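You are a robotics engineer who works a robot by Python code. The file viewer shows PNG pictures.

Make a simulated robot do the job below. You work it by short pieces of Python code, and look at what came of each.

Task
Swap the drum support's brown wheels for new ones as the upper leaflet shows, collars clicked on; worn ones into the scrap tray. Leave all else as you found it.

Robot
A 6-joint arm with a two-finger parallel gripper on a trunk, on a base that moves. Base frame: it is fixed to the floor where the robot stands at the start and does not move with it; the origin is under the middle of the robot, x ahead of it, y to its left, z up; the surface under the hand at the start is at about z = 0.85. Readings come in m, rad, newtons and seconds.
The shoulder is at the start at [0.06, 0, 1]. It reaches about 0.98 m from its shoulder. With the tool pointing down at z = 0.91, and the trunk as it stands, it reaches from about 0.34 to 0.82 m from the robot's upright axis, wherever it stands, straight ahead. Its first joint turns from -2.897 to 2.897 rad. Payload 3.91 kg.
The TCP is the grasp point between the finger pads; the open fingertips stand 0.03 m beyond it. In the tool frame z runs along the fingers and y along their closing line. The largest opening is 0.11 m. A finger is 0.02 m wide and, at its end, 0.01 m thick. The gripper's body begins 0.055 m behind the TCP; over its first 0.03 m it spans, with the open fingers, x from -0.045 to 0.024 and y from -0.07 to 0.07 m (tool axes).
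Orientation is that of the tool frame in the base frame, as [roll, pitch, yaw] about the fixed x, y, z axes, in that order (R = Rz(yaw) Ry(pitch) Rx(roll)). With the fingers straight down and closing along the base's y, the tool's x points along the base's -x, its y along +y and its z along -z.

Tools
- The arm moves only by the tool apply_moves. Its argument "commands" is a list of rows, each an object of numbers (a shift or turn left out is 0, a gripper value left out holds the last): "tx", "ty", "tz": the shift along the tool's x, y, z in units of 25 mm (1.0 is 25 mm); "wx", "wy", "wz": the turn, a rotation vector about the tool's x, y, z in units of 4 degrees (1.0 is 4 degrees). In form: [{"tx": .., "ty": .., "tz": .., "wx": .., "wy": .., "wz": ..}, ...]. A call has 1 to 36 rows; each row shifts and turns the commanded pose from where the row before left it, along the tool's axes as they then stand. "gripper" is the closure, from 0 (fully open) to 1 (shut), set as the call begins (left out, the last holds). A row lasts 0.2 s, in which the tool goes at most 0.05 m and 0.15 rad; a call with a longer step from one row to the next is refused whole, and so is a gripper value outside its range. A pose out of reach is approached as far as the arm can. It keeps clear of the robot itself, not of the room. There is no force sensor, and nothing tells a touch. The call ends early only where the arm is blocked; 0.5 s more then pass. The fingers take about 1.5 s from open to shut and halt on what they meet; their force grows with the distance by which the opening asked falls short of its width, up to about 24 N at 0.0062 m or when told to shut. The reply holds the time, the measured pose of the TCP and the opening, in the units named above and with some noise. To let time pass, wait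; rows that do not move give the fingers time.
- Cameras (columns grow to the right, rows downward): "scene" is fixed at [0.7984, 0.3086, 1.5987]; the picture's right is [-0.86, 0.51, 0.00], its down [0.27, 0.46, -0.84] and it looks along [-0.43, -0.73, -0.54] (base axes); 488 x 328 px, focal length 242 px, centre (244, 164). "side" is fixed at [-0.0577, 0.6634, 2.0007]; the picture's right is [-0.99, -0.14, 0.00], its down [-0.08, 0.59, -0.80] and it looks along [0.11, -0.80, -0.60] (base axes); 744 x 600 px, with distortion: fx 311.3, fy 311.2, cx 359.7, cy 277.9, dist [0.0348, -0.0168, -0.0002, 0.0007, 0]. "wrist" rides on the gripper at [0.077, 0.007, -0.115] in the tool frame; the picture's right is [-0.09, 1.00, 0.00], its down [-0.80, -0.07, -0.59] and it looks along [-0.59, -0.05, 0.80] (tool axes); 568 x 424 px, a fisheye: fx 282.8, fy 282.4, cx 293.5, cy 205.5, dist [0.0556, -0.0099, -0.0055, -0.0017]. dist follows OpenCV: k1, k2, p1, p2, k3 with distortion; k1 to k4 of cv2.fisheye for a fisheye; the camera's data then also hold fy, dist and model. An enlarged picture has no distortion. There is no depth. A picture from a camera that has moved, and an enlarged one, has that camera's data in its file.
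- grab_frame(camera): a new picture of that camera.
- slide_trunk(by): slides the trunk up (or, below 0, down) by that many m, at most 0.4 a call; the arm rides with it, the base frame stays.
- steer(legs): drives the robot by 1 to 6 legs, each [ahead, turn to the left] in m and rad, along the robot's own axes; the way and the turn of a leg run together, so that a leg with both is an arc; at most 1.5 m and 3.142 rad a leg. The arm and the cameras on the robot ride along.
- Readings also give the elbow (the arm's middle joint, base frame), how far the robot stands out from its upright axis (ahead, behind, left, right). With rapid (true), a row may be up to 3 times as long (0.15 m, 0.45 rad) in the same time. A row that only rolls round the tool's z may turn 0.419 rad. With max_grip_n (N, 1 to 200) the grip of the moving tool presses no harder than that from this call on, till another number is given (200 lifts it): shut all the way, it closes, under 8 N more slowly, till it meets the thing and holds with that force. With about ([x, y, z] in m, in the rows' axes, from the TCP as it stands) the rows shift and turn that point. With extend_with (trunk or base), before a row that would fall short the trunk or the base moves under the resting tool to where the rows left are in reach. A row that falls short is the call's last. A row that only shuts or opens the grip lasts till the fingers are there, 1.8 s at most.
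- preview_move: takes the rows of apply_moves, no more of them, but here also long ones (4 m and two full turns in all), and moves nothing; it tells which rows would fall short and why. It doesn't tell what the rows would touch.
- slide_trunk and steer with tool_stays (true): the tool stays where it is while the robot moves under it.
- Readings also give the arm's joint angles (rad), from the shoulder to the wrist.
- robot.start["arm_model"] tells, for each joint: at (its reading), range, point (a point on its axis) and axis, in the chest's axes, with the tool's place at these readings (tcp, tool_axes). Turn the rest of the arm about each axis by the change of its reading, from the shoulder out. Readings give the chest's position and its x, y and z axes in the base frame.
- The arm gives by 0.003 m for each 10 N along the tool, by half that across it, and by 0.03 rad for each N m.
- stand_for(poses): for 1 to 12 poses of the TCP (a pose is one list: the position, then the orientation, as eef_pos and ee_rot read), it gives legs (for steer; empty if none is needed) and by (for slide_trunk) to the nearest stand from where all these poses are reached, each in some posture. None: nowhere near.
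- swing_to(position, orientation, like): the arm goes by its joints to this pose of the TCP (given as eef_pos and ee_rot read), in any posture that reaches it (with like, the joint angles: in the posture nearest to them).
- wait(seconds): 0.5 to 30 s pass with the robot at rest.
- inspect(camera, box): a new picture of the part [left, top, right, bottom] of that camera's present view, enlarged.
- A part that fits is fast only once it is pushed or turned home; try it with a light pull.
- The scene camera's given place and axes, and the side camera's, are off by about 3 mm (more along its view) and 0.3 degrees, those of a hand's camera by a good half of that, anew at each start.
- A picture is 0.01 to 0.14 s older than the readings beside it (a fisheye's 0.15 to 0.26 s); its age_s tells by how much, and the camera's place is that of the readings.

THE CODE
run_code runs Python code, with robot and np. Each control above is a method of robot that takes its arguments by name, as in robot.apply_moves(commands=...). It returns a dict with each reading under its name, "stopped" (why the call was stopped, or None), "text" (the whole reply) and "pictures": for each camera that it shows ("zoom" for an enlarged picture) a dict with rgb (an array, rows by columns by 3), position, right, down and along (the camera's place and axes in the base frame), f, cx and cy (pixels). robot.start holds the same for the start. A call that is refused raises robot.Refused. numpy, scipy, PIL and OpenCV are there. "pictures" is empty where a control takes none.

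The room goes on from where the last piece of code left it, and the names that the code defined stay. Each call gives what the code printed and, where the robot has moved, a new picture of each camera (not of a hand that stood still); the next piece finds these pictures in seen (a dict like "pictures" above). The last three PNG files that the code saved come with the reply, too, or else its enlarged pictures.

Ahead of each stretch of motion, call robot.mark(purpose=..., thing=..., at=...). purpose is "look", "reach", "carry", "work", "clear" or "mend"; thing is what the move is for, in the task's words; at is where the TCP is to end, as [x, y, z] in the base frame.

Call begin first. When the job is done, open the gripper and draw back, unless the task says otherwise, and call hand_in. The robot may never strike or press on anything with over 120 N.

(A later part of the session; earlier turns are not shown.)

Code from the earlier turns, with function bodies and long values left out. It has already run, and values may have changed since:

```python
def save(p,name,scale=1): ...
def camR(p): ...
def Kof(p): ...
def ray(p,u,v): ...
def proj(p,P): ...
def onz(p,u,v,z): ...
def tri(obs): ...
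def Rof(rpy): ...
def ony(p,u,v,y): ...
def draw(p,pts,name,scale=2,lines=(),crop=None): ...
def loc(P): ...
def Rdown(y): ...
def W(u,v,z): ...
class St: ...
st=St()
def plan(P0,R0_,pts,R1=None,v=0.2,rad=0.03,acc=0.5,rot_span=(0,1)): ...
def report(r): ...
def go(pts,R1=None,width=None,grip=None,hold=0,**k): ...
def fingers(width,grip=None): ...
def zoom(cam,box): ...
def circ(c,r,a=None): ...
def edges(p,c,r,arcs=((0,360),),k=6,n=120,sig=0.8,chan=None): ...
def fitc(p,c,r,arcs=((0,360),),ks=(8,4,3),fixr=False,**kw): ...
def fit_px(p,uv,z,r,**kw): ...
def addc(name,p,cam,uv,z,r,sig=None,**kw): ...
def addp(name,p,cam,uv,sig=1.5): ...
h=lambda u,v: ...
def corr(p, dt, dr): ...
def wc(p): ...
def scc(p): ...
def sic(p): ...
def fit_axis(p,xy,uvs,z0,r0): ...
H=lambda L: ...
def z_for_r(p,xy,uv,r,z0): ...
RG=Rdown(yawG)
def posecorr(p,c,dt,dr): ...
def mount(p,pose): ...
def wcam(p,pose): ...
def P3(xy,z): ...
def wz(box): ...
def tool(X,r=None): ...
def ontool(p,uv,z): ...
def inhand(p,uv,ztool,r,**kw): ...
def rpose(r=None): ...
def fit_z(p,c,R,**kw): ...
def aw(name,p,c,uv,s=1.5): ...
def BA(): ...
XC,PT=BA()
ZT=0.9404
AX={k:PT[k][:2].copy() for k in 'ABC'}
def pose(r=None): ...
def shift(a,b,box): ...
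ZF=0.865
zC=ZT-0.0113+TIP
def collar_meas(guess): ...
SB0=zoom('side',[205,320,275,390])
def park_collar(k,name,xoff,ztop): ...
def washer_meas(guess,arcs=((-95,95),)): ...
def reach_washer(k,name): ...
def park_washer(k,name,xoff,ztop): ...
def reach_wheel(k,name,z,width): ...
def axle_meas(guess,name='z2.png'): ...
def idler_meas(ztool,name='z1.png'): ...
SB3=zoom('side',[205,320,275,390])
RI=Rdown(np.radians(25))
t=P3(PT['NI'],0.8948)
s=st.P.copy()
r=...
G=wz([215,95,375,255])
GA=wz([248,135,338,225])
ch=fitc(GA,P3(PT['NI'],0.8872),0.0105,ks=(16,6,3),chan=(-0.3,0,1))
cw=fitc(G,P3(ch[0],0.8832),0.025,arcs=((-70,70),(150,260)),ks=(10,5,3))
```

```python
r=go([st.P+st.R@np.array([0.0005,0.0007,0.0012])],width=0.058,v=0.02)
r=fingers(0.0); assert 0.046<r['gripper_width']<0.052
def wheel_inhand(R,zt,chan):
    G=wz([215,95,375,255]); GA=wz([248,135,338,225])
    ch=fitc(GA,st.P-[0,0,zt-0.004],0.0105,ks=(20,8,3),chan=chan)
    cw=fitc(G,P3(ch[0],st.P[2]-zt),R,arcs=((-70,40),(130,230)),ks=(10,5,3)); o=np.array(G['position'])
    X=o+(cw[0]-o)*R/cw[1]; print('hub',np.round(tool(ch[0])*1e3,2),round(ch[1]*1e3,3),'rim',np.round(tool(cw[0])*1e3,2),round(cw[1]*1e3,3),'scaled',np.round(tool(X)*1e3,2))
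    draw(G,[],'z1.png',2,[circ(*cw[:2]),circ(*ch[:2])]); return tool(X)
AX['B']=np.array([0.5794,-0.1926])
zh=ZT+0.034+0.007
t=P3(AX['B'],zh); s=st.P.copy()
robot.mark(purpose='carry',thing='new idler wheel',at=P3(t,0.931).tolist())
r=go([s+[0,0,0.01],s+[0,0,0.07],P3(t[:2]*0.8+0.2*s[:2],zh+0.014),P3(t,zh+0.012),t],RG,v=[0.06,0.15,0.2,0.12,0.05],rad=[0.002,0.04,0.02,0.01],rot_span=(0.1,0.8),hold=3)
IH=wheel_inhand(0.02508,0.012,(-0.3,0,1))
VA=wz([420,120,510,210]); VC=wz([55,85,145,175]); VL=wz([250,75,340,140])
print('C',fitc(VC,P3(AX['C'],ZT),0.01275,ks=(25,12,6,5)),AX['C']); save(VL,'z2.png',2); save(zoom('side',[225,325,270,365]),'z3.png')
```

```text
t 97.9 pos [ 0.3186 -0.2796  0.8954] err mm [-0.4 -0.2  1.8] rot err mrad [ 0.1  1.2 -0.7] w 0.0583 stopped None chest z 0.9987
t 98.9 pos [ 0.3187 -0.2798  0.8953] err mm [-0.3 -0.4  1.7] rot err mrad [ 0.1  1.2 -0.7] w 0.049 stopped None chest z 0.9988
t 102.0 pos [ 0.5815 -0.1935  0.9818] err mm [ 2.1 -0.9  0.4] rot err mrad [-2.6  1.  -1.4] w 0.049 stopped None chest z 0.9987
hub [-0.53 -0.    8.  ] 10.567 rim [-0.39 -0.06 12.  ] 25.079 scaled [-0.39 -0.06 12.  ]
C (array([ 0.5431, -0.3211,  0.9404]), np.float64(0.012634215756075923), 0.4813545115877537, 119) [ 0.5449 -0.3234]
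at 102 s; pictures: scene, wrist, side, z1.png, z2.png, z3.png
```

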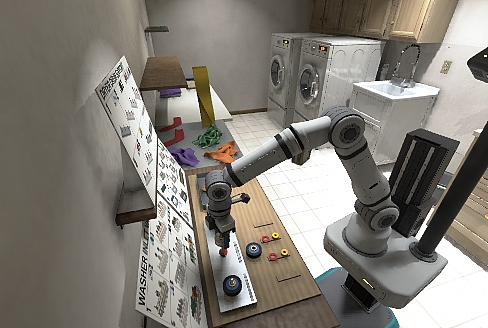

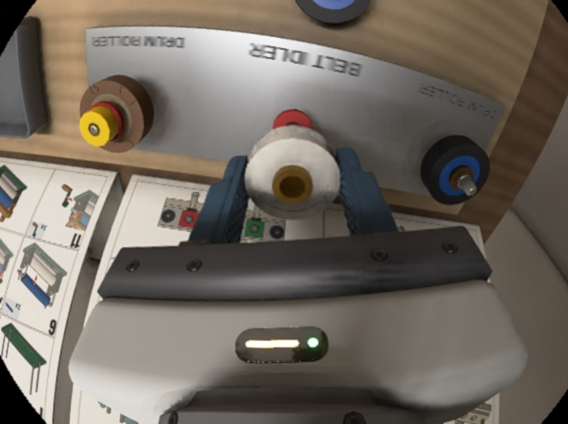

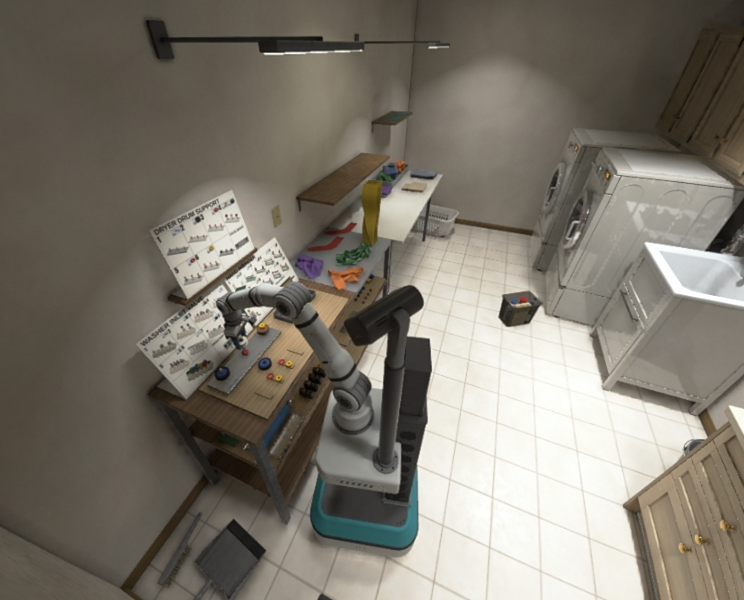

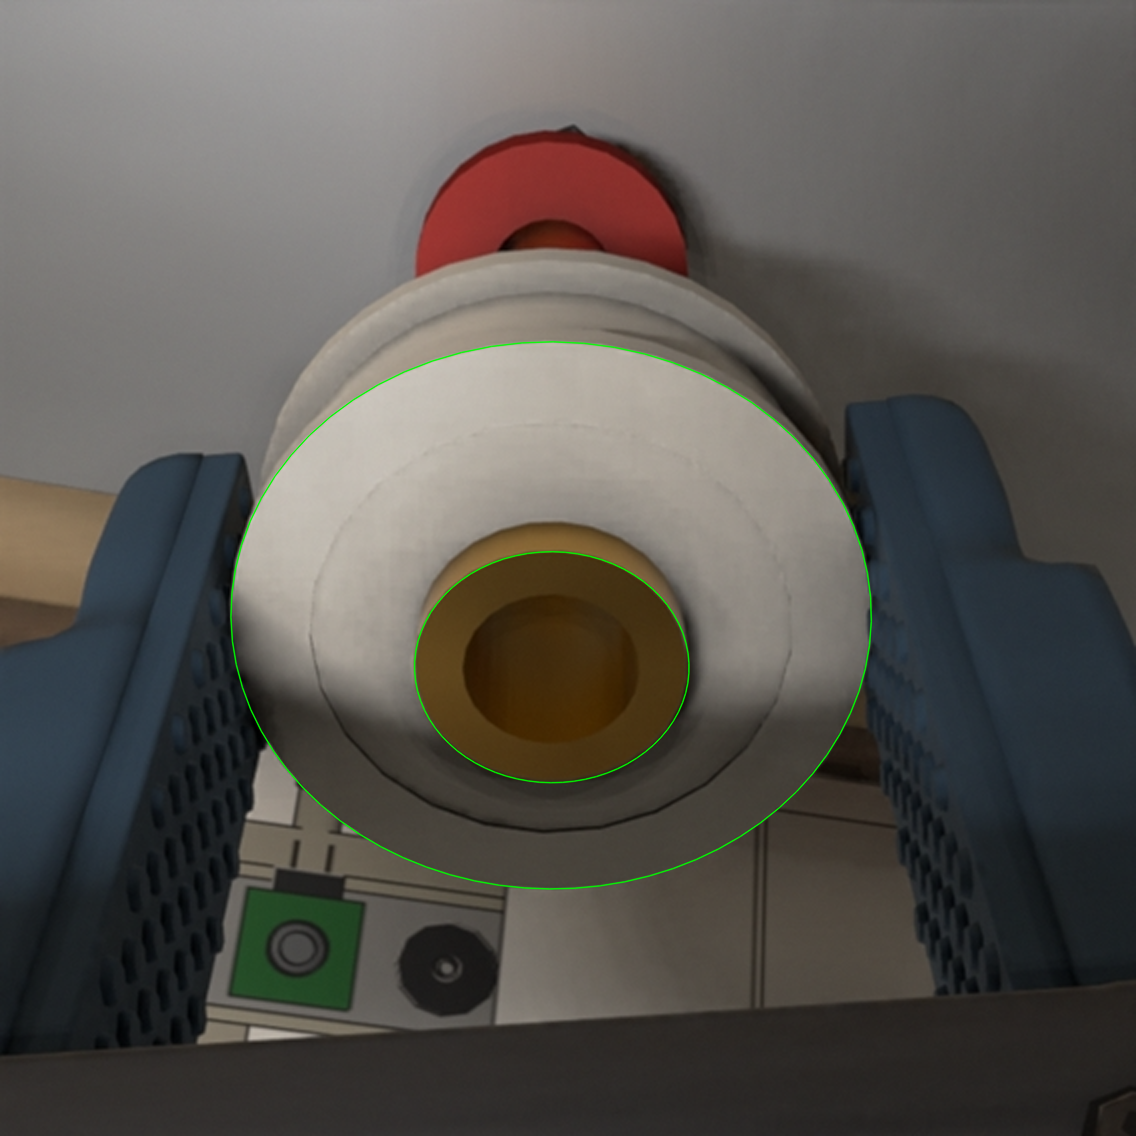

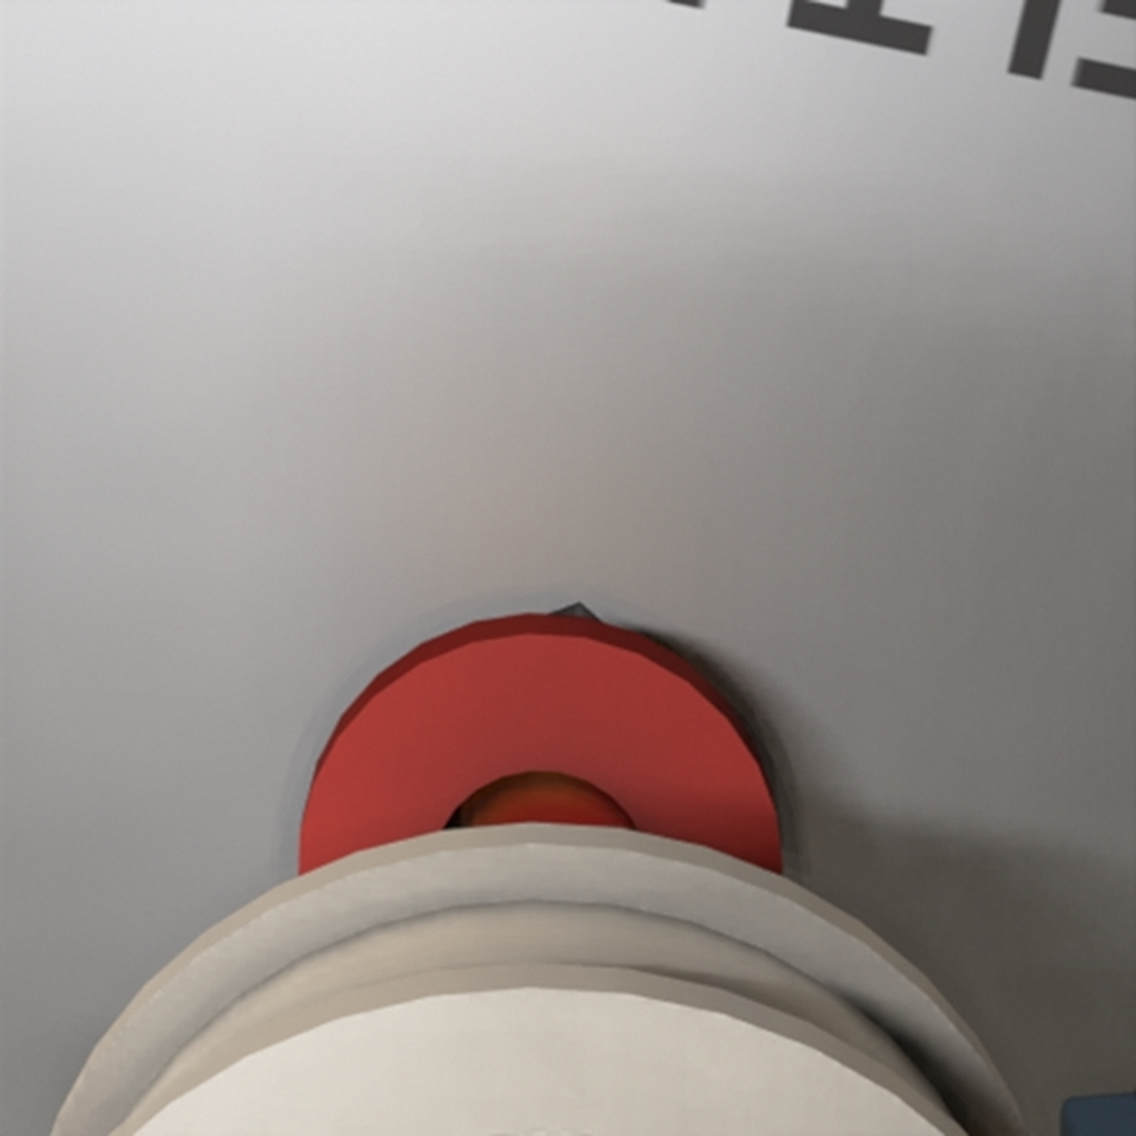

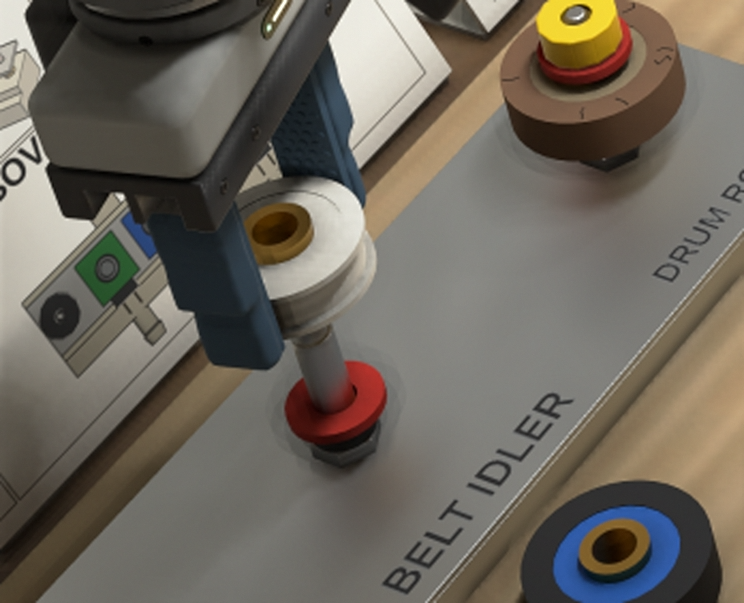

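```python
VA=wz([440,155,500,215])
cC=fitc(VC,P3(AX['C'],ZT),0.01275,ks=(25,12,6,5))
lw=fitc(VL,P3(AX['B'],0.897),0.0149,arcs=((100,270),),ks=(12,6,3),chan=(-1,0,0)); o=np.array(VL['position']); print('lower washer',lw,o+(lw[0]-o)*0.01492/lw[1])
draw(VA,[P3(AX['A'],ZT+0.0005)],'z1.png',2,[circ(P3(AX['A'],ZT+0.0005),0.0026),circ(P3(AX['A'],0.9272),0.0062)])
```

```text
lower washer (array([ 0.5785, -0.1927,  0.897 ]), np.float64(0.014876404655865146), 0.2200527943510924, 56) [ 0.5787 -0.1927  0.8964]
at 102 s; pictures: z1.png
```

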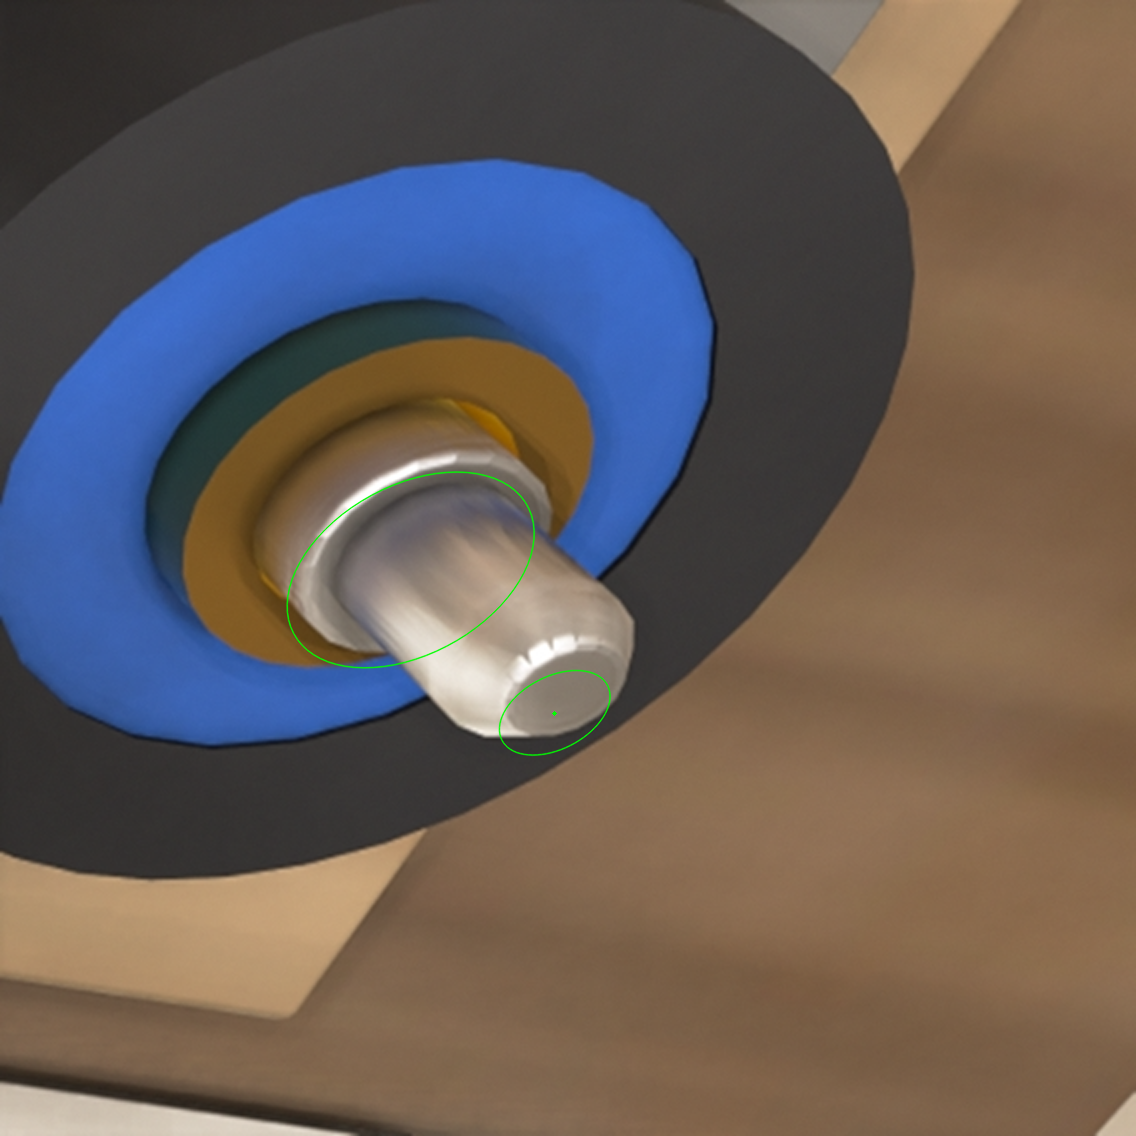

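```python
qC=proj(VC,cC[0])[0]
for dz in (0,-0.0005,-0.001,-0.0015):
    a_=onz(VA,*h(561,692),ZT+0.0005+dz); c_=onz(VC,*qC,ZT+dz); print(dz,a_,c_,np.linalg.norm((a_-c_)[:2]),(a_+c_)/2)
print('wheel centre',st.P+st.R@IH)
```

```text
0 [ 0.6138 -0.0625  0.9409] [ 0.5431 -0.3211  0.9404] 0.2681275536072642 [ 0.5785 -0.1918  0.9406]
-0.0005 [ 0.6142 -0.0621  0.9404] [ 0.5433 -0.3216  0.9399] 0.26899644883666535 [ 0.5787 -0.1918  0.9402]
-0.001 [ 0.6146 -0.0617  0.9399] [ 0.5434 -0.322   0.9394] 0.26986534406841495 [ 0.579  -0.1918  0.9396]
-0.0015 [ 0.6149 -0.0613  0.9394] [ 0.5435 -0.3224  0.9389] 0.27073423930248985 [ 0.5792 -0.1919  0.9392]
wheel centre [ 0.5798 -0.1927  0.9694]
at 102 s; pictures: none, as the robot has not moved
```

```python
t=P3(st.P[:2]+[-0.0008,0.0005],0.9302)
r=go([P3(t,st.P[2]-0.008),t+[0,0,0.005],t],v=[0.03,0.035,0.02],rad=0.002,hold=3)
IH2=wheel_inhand(0.02508,0.012,(-0.3,0,1)); p,c=axle_meas(t)
SB3=zoom('side',[205,320,275,390]); save(SB3,'z3.png'); print(shift(SB0,SB3,(250,460,400,600)),shift(SB0,SB3,(600,80,735,220)))
```

```text
t 104.3 pos [ 0.5804 -0.1939  0.9301] err mm [ 1.8 -1.8 -0.1] rot err mrad [-2.6  1.  -1.4] w 0.049 stopped None chest z 0.9987
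hub [-0.63 -0.05  8.  ] 10.52 rim [ 0.08  0.03 12.  ] 23.728 scaled [-4.35 -0.4  19.15]
axle tip [ 0.5789 -0.1925  0.9409] 2.83 0.25 tool [ -0.34  -0.43 -10.7 ]
(array([-0.03,  0.02], dtype=float32), 0.997) (array([ 0., -0.], dtype=float32), 1.0)
at 104 s; pictures: scene, wrist, side, z1.png, z2.png, z3.png
```

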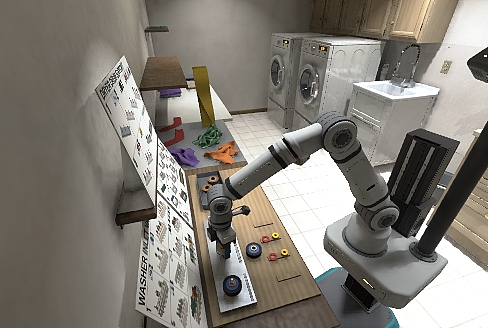

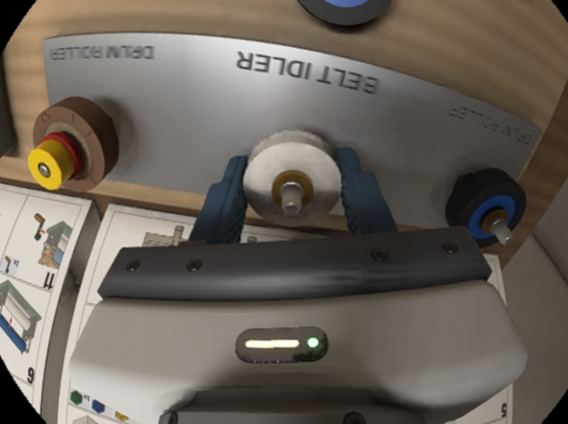

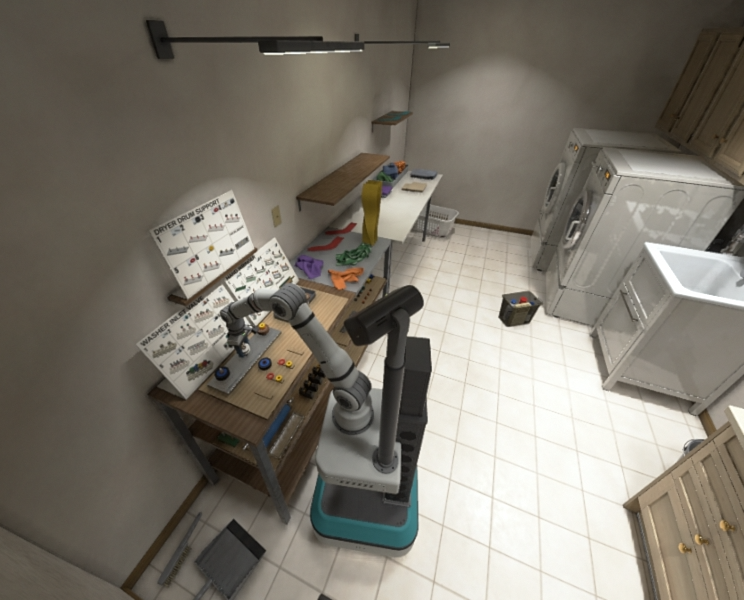

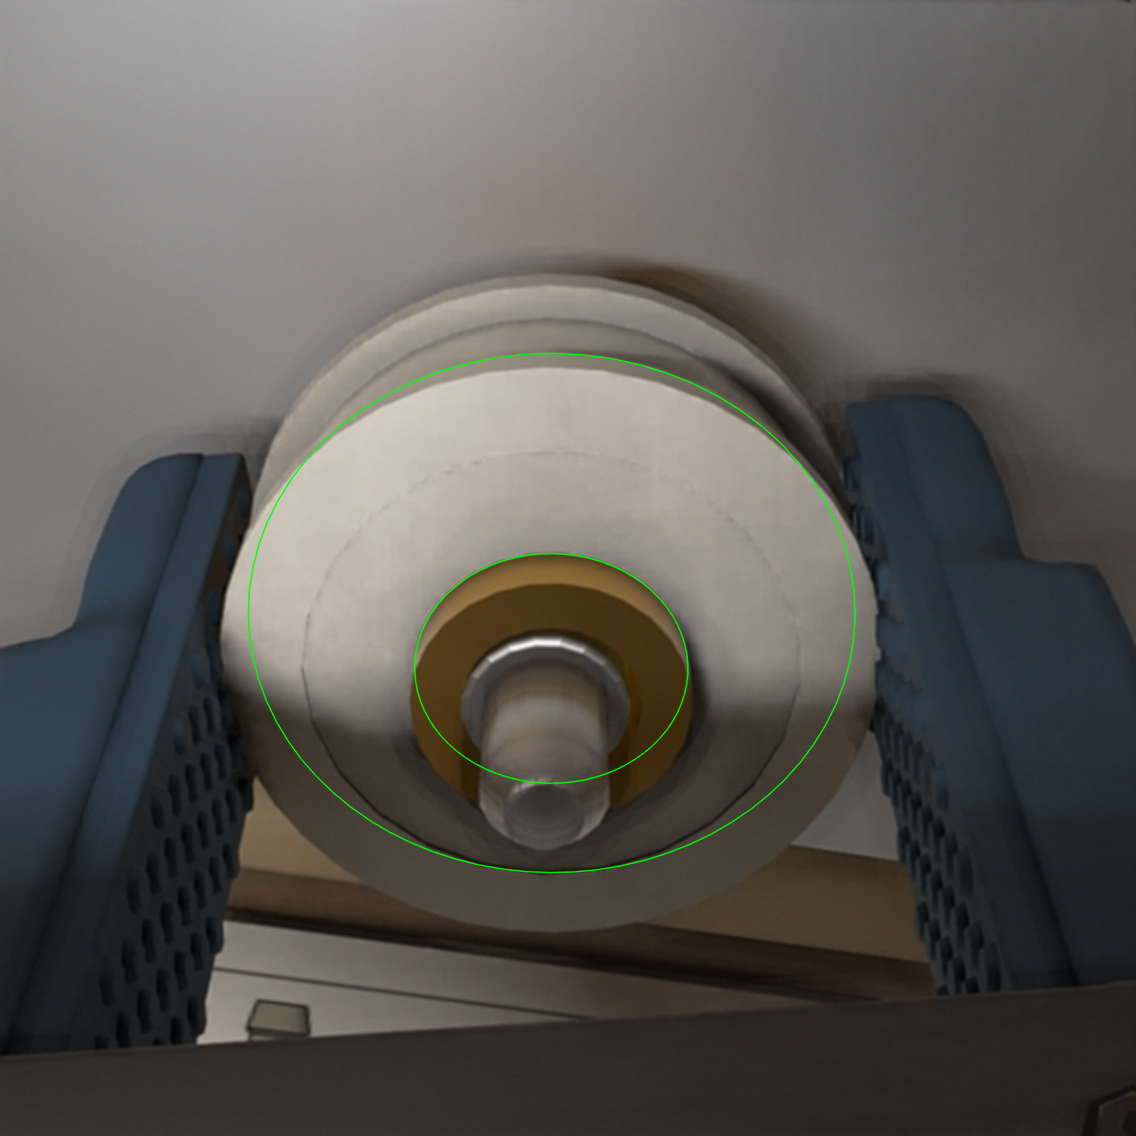

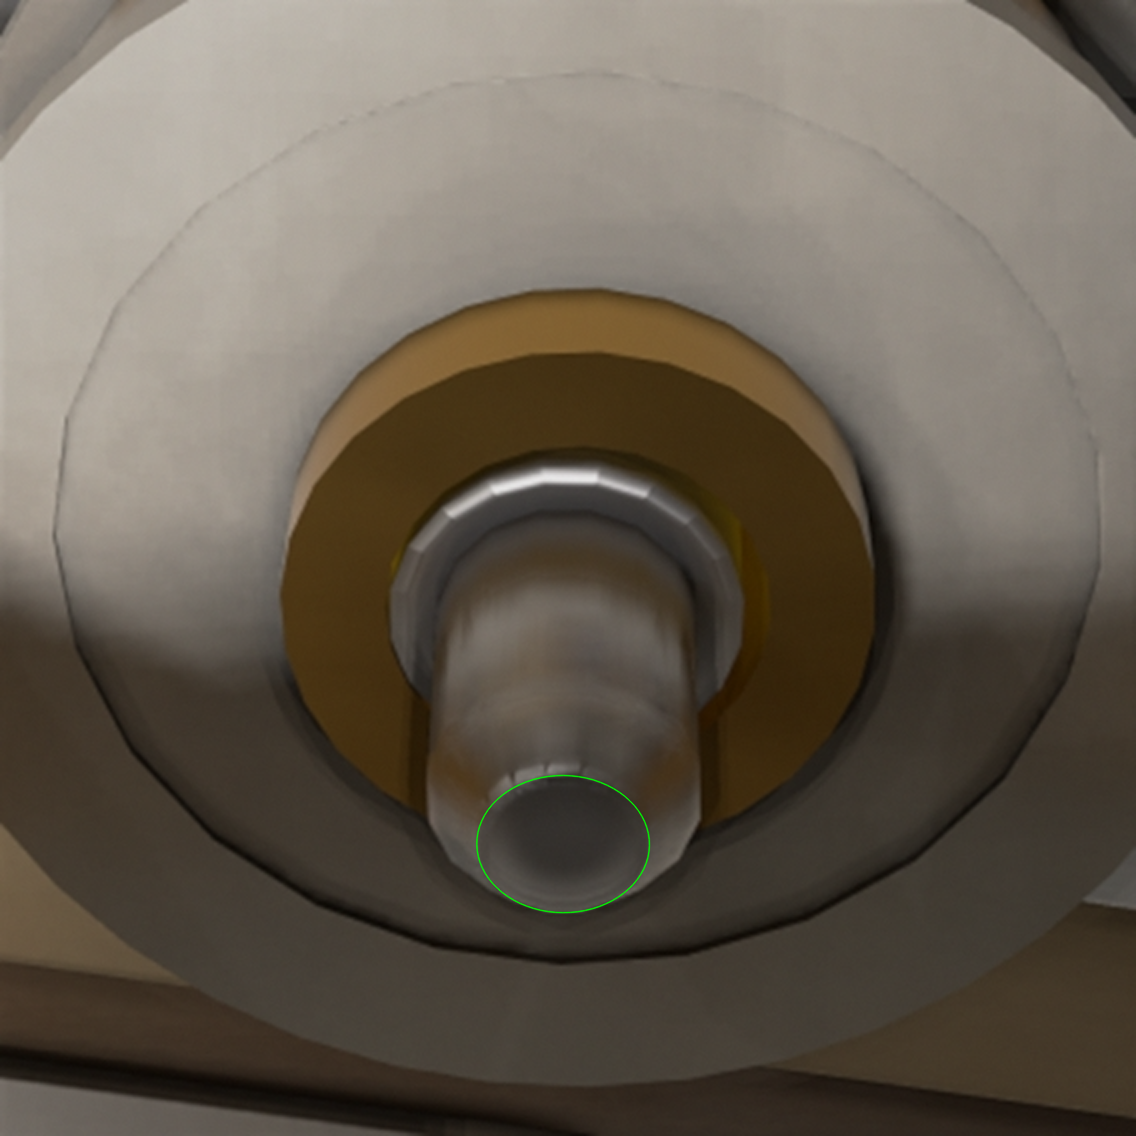

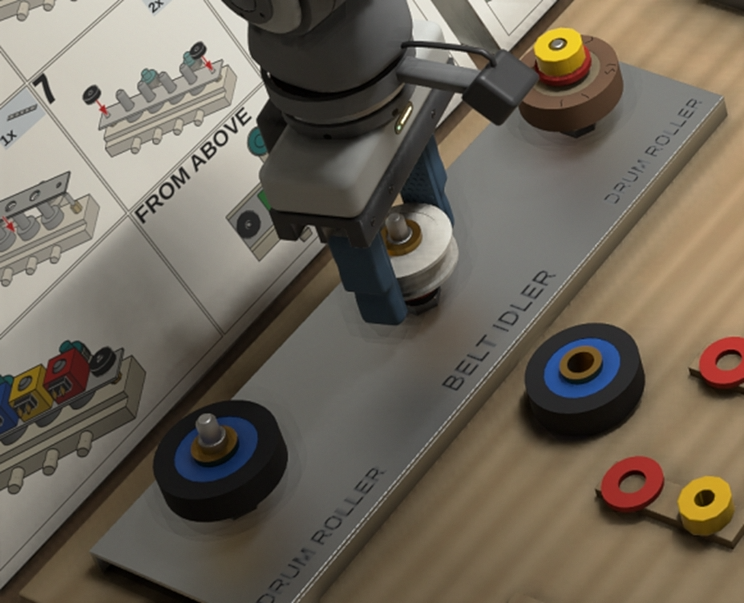

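```python
r=go([st.P+[0,-0.0003,-0.0034]],v=0.015)
robot.mark(purpose='clear',thing='new idler wheel',at=(st.P+[0,0,0.06]).tolist())
r=go([st.P+[0,0,1e-5]],width=0.064,hold=3)
G=wz([215,95,375,255]); cw=fitc(G,P3(AX['B'],0.919),0.025,arcs=((-70,70),(130,230)),ks=(16,8,3)); o=np.array(G['position']); print(cw,o+(cw[0]-o)*0.02508/cw[1]); draw(G,[],'z1.png',2,[circ(*cw[:2])])
p,c=axle_meas(st.P); save(zoom('side',[228,330,268,365]),'z3.png')
```

```text
t 105.0 pos [ 0.582  -0.1921  0.928 ] err mm [3.4 0.3 1.2] rot err mrad [-2.6 -1.  -1.4] w 0.049 stopped None chest z 0.9988
t 106.4 pos [ 0.5806 -0.1931  0.9266] err mm [ 2.  -0.7 -0.2] rot err mrad [-2.6 -1.  -1.4] w 0.064 stopped None chest z 0.9987
(array([ 0.5786, -0.1924,  0.919 ]), np.float64(0.024929832106489302), 0.1657932953074395, 73) [ 0.5791 -0.1924  0.9183]
axle tip [ 0.5787 -0.1928  0.9409] 2.83 0.24 tool [ -0.14  -0.37 -14.09]
at 106 s; pictures: scene, wrist, side, z1.png, z2.png, z3.png
```

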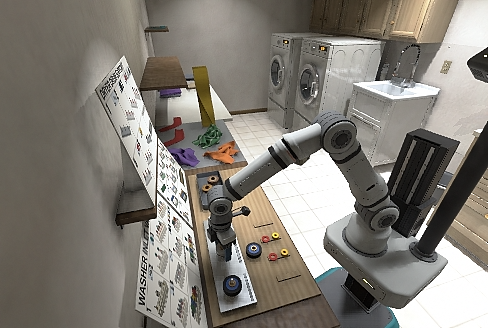

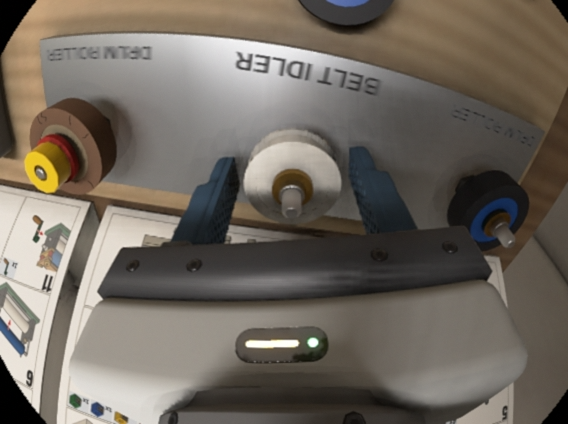

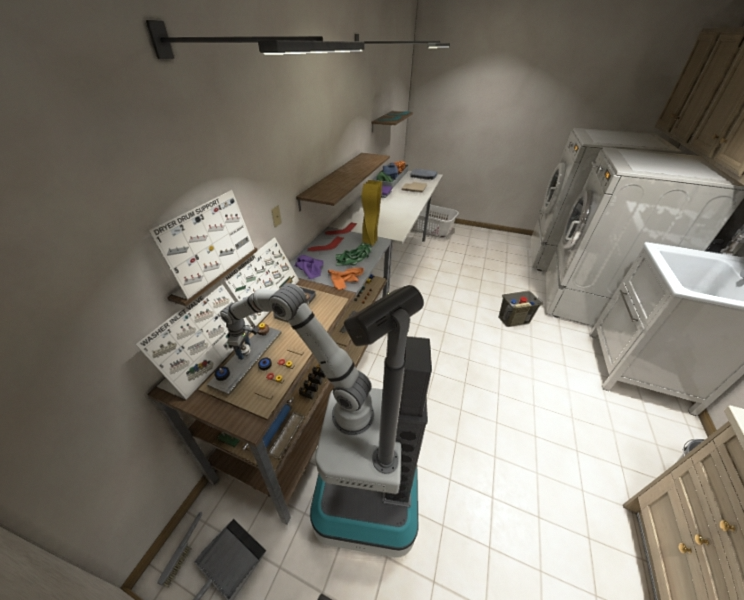

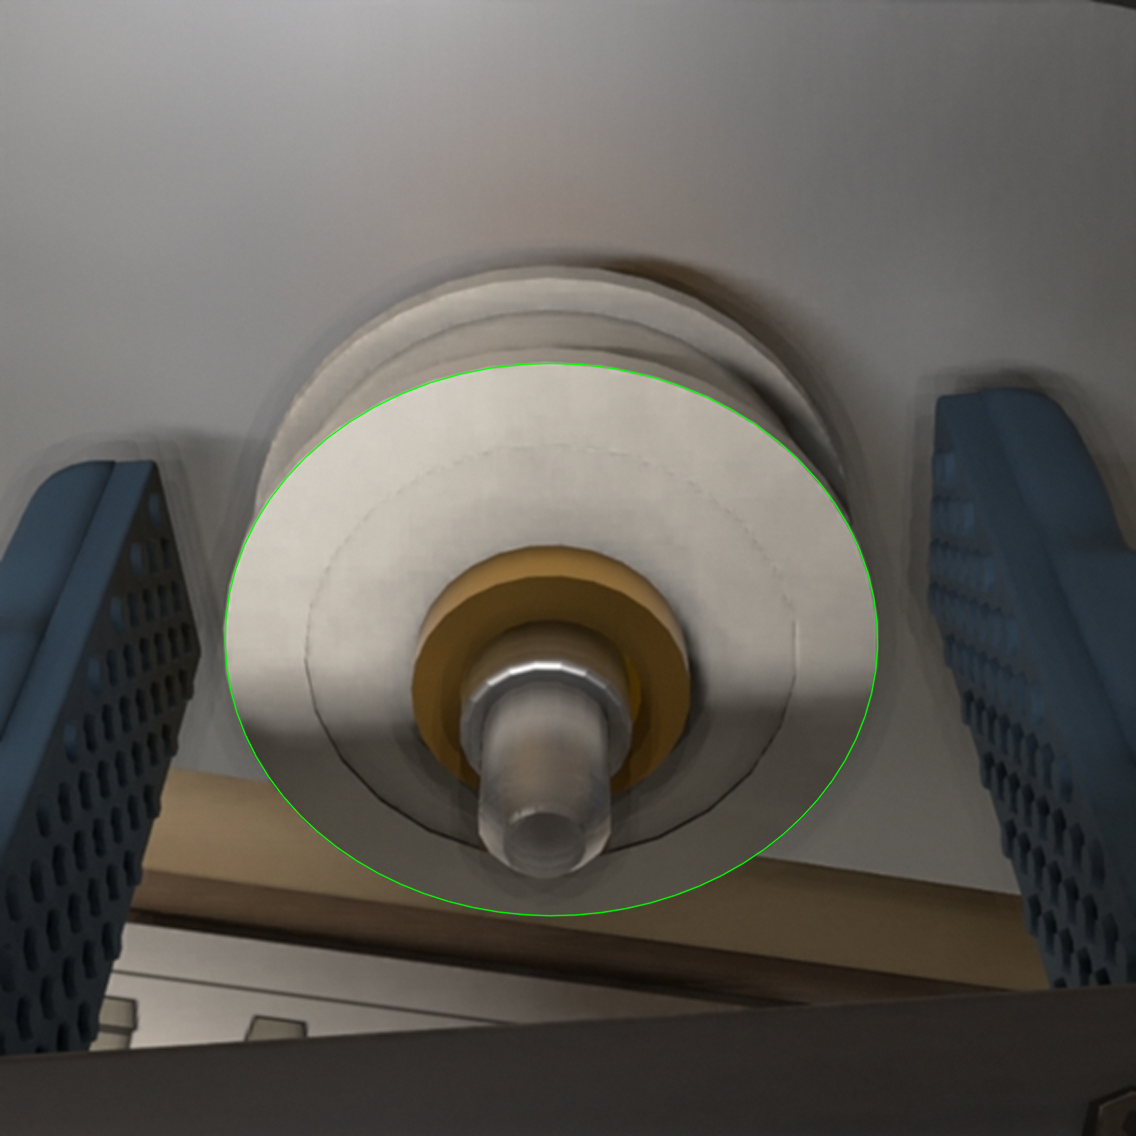

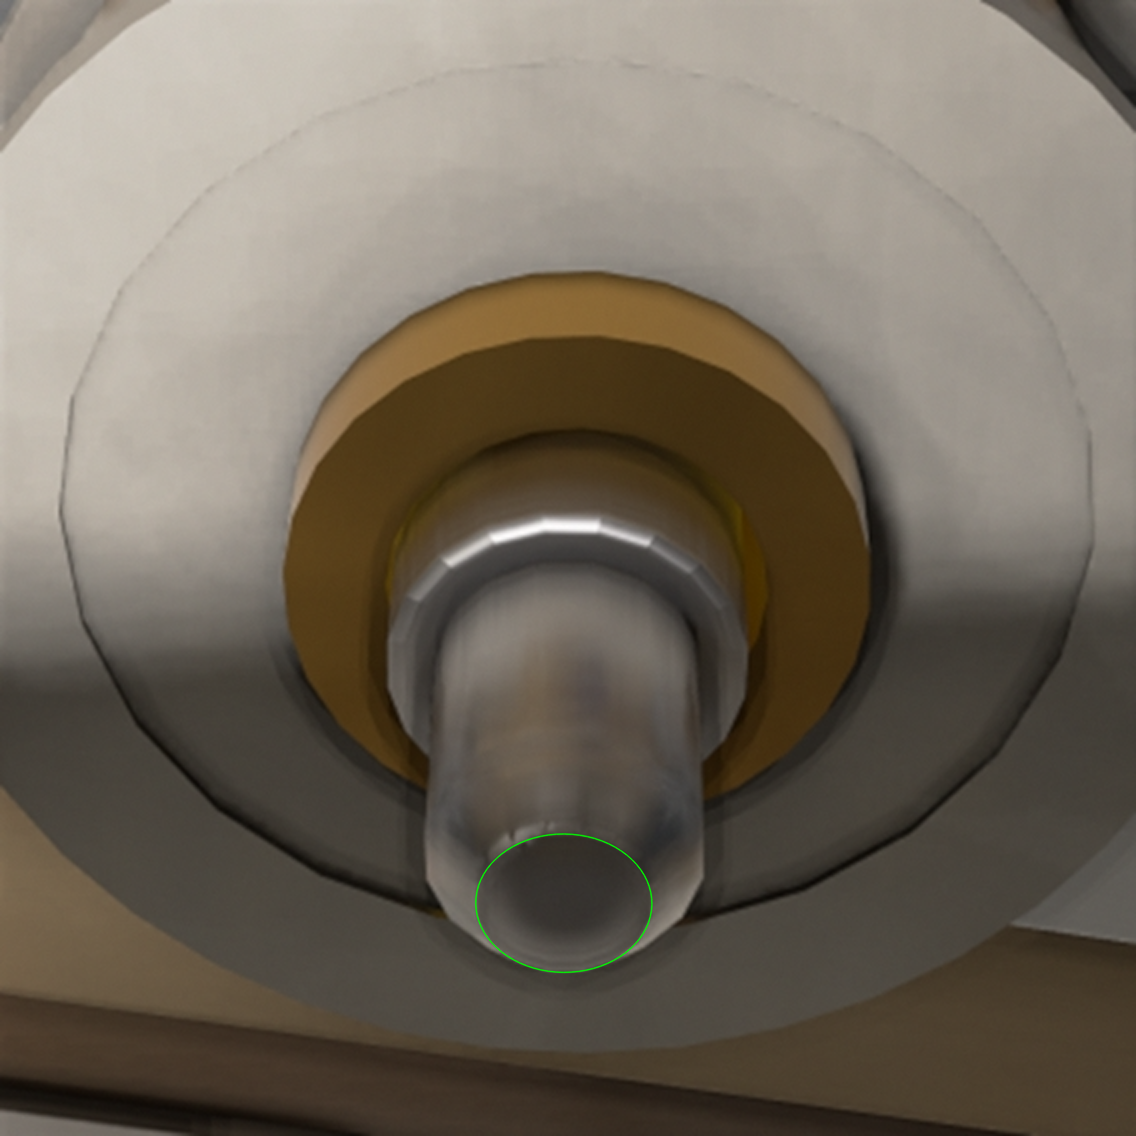

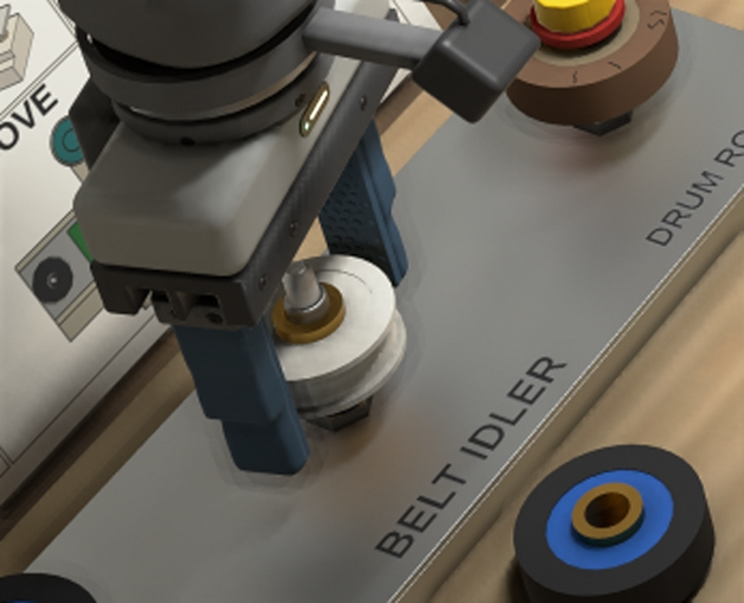

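```python
AX['B']=np.array([0.5792,-0.1927]); AX['C']=np.array([0.5436,-0.3229])
t=P3(AX['C'],zC); s=st.P.copy()
robot.mark(purpose='reach',thing='right collar',at=t.tolist())
r=go([P3(s,0.992),P3(t,0.992),t+[0,0,0.008],t],v=[0.12,0.18,0.1,0.04],rad=[0.02,0.02,0.002],hold=3)
p,c,cb=collar_meas(P3(AX['C'],ZT)); save(p,'z1.png',2)
SC0=zoom('side',[205,320,275,390]); save(SC0,'z2.png')
```

```text
t 109.1 pos [ 0.5441 -0.3241  0.9592] err mm [ 0.5 -1.2  0.1] rot err mrad [-2.6 -1.  -1.4] w 0.064 stopped None chest z 0.9987
collar [ 0.5439 -0.3227  0.9404] r 12.724 bore [ 0.544  -0.3227  0.9404] 4.948 tool [-0.45  0.15 18.7 ] corner angle 14.8
at 109 s; pictures: scene, wrist, side, z1.png, z2.png
```

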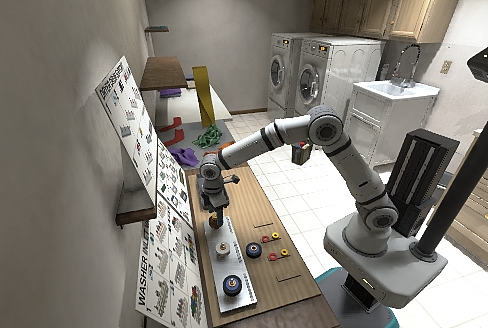

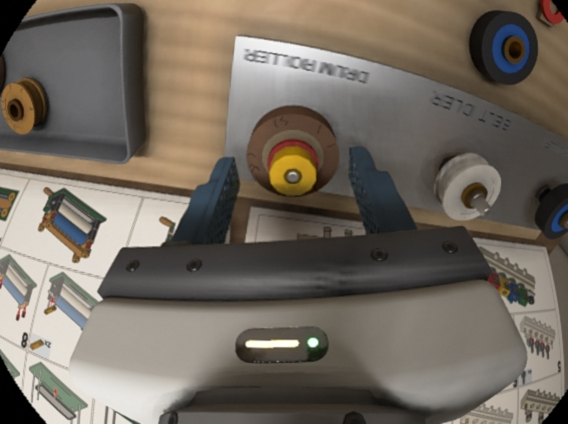

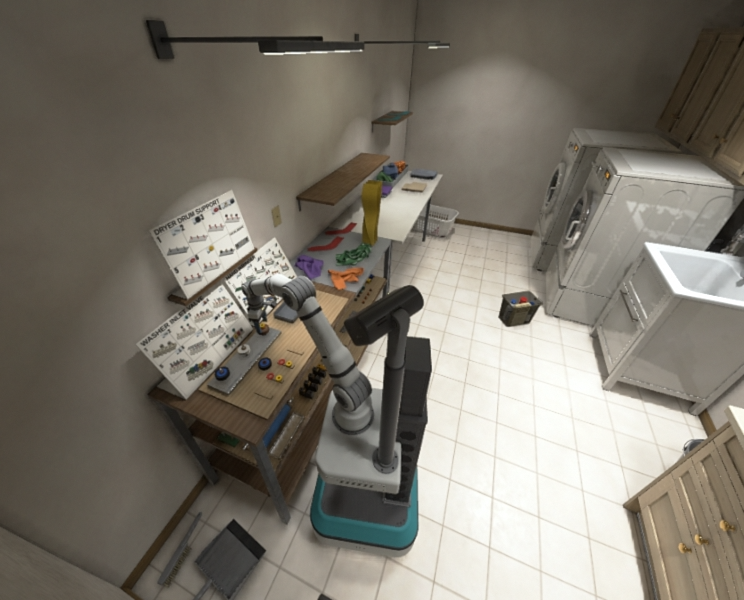

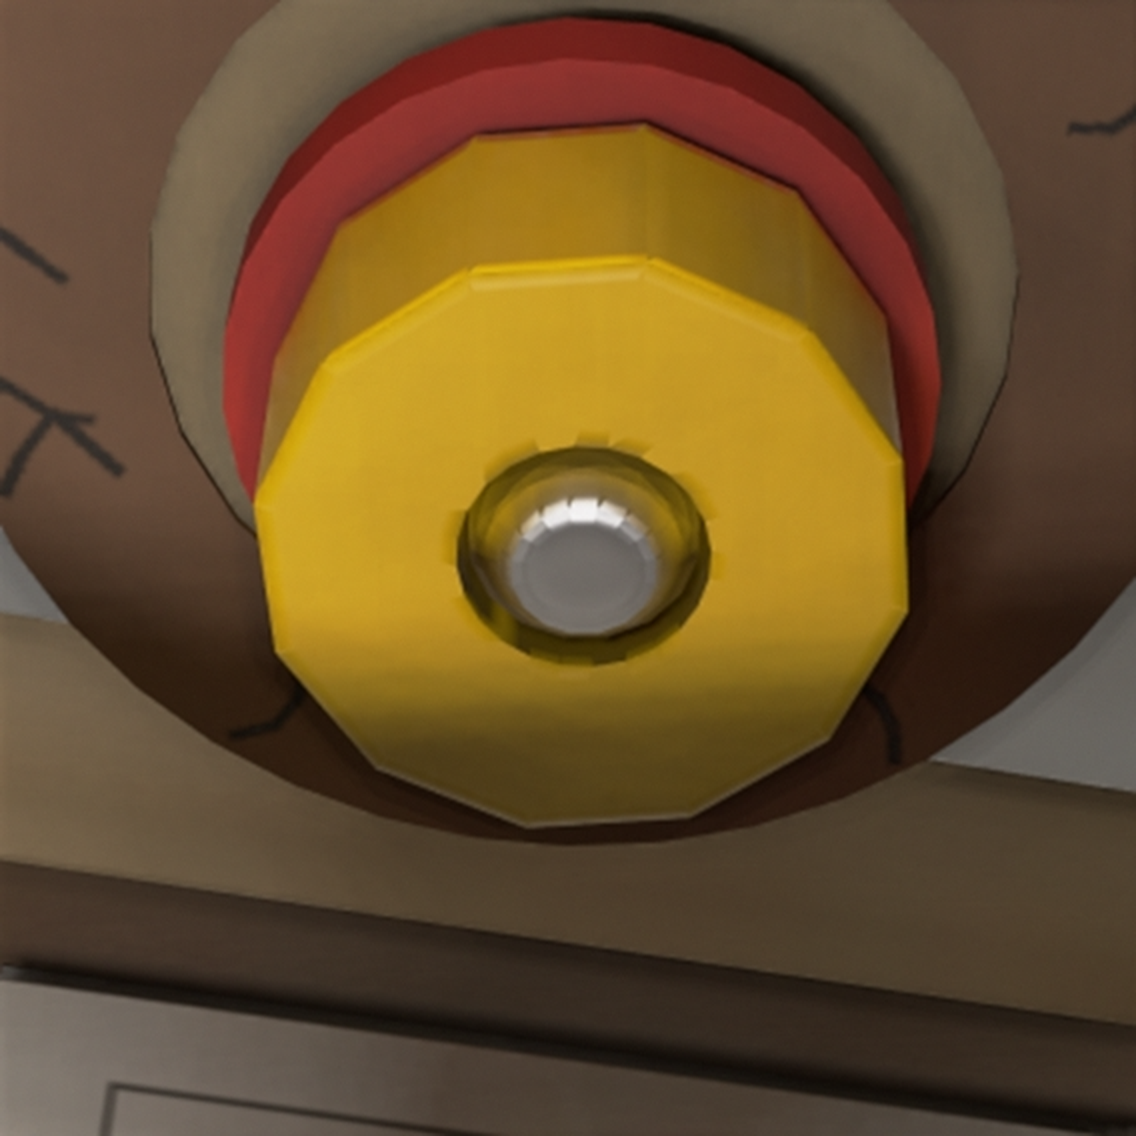

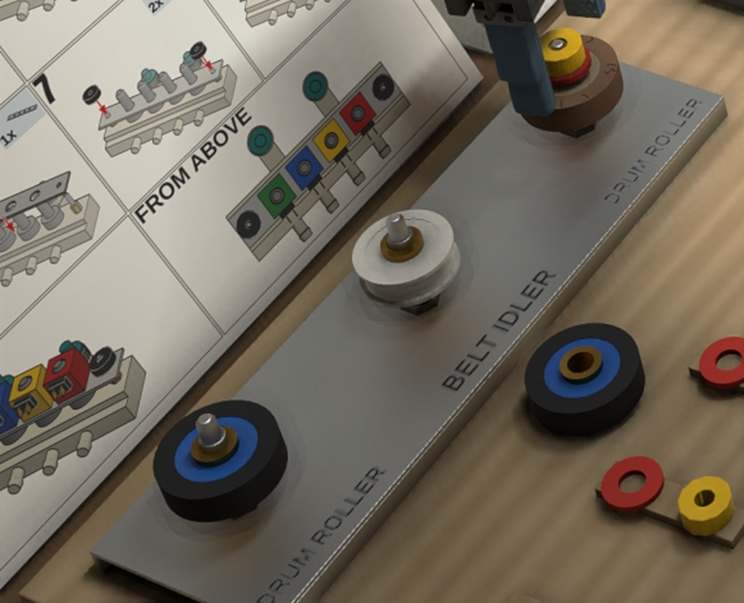

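```python
AX['C']=np.array([0.5441,-0.3228])
r=fingers(0.0)
robot.mark(purpose='work',thing='right collar',at=(st.P+[0,0,0.026]).tolist())
r=go([st.P+[0,0,0.026]],v=0.025,hold=1)
SC2=zoom('side',[205,320,275,390]); sh=shift(SC0,SC2,(600,80,735,220)); print('after pull',shift(SC0,SC2,(250,460,400,600)),sh)
p,c,cb=collar_meas(st.P+[0.0005,0,-0.019])
if r['gripper_width']>0.023 and np.abs(sh[0]).max()<1 and abs(c[1]-0.01274)<0.0001:
    park_collar('C','right collar',-0.0006,0.019)
    p,c=reach_washer('C','right washer')
else: save(p,'z1.png',2)
save(zoom('side',[235,315,305,385]),'z2.png')
```

```text
t 110.5 pos [ 0.5444 -0.324   0.9596] err mm [ 0.8 -1.1  0.5] rot err mrad [-1.6  1.  -1.4] w 0.0241 stopped None chest z 0.9987
t 112.2 pos [ 0.5458 -0.3237  0.9859] err mm [ 2.2 -0.8  0.8] rot err mrad [-2.6 -1.  -1.4] w 0.0241 stopped None chest z 0.9987
after pull (array([0.01, 0.01], dtype=float32), 0.999) (array([ 0.06, -0.04], dtype=float32), 0.995)
collar [ 0.5437 -0.3229  0.9661] r 12.734 bore [ 0.5438 -0.3229  0.9661] 4.949 tool [-0.22  0.03 19.  ] corner angle -14.7
t 114.7 pos [ 0.3492 -0.2486  0.9   ] err mm [ 0.6 -1.7  1.3] rot err mrad [-2.6 -1.  -1.4] w 0.0241 stopped None chest z 0.9988
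t 115.4 pos [ 0.3492 -0.2486  0.8999] err mm [ 0.6 -1.7  1.2] rot err mrad [-2.6 -1.  -1.4] w 0.0444 stopped None chest z 0.9987
t 118.5 pos [ 0.5457 -0.3233  0.9536] err mm [ 1.6 -0.5  2.3] rot err mrad [-2.6 -1.  -1.4] w 0.0444 stopped None chest z 0.9987
washer [ 0.543  -0.3233  0.927 ] r 14.758 0.23 120 tool [ 1.09 -0.46 24.3 ]
at 119 s; pictures: scene, wrist, side, z1.png, z2.png
```

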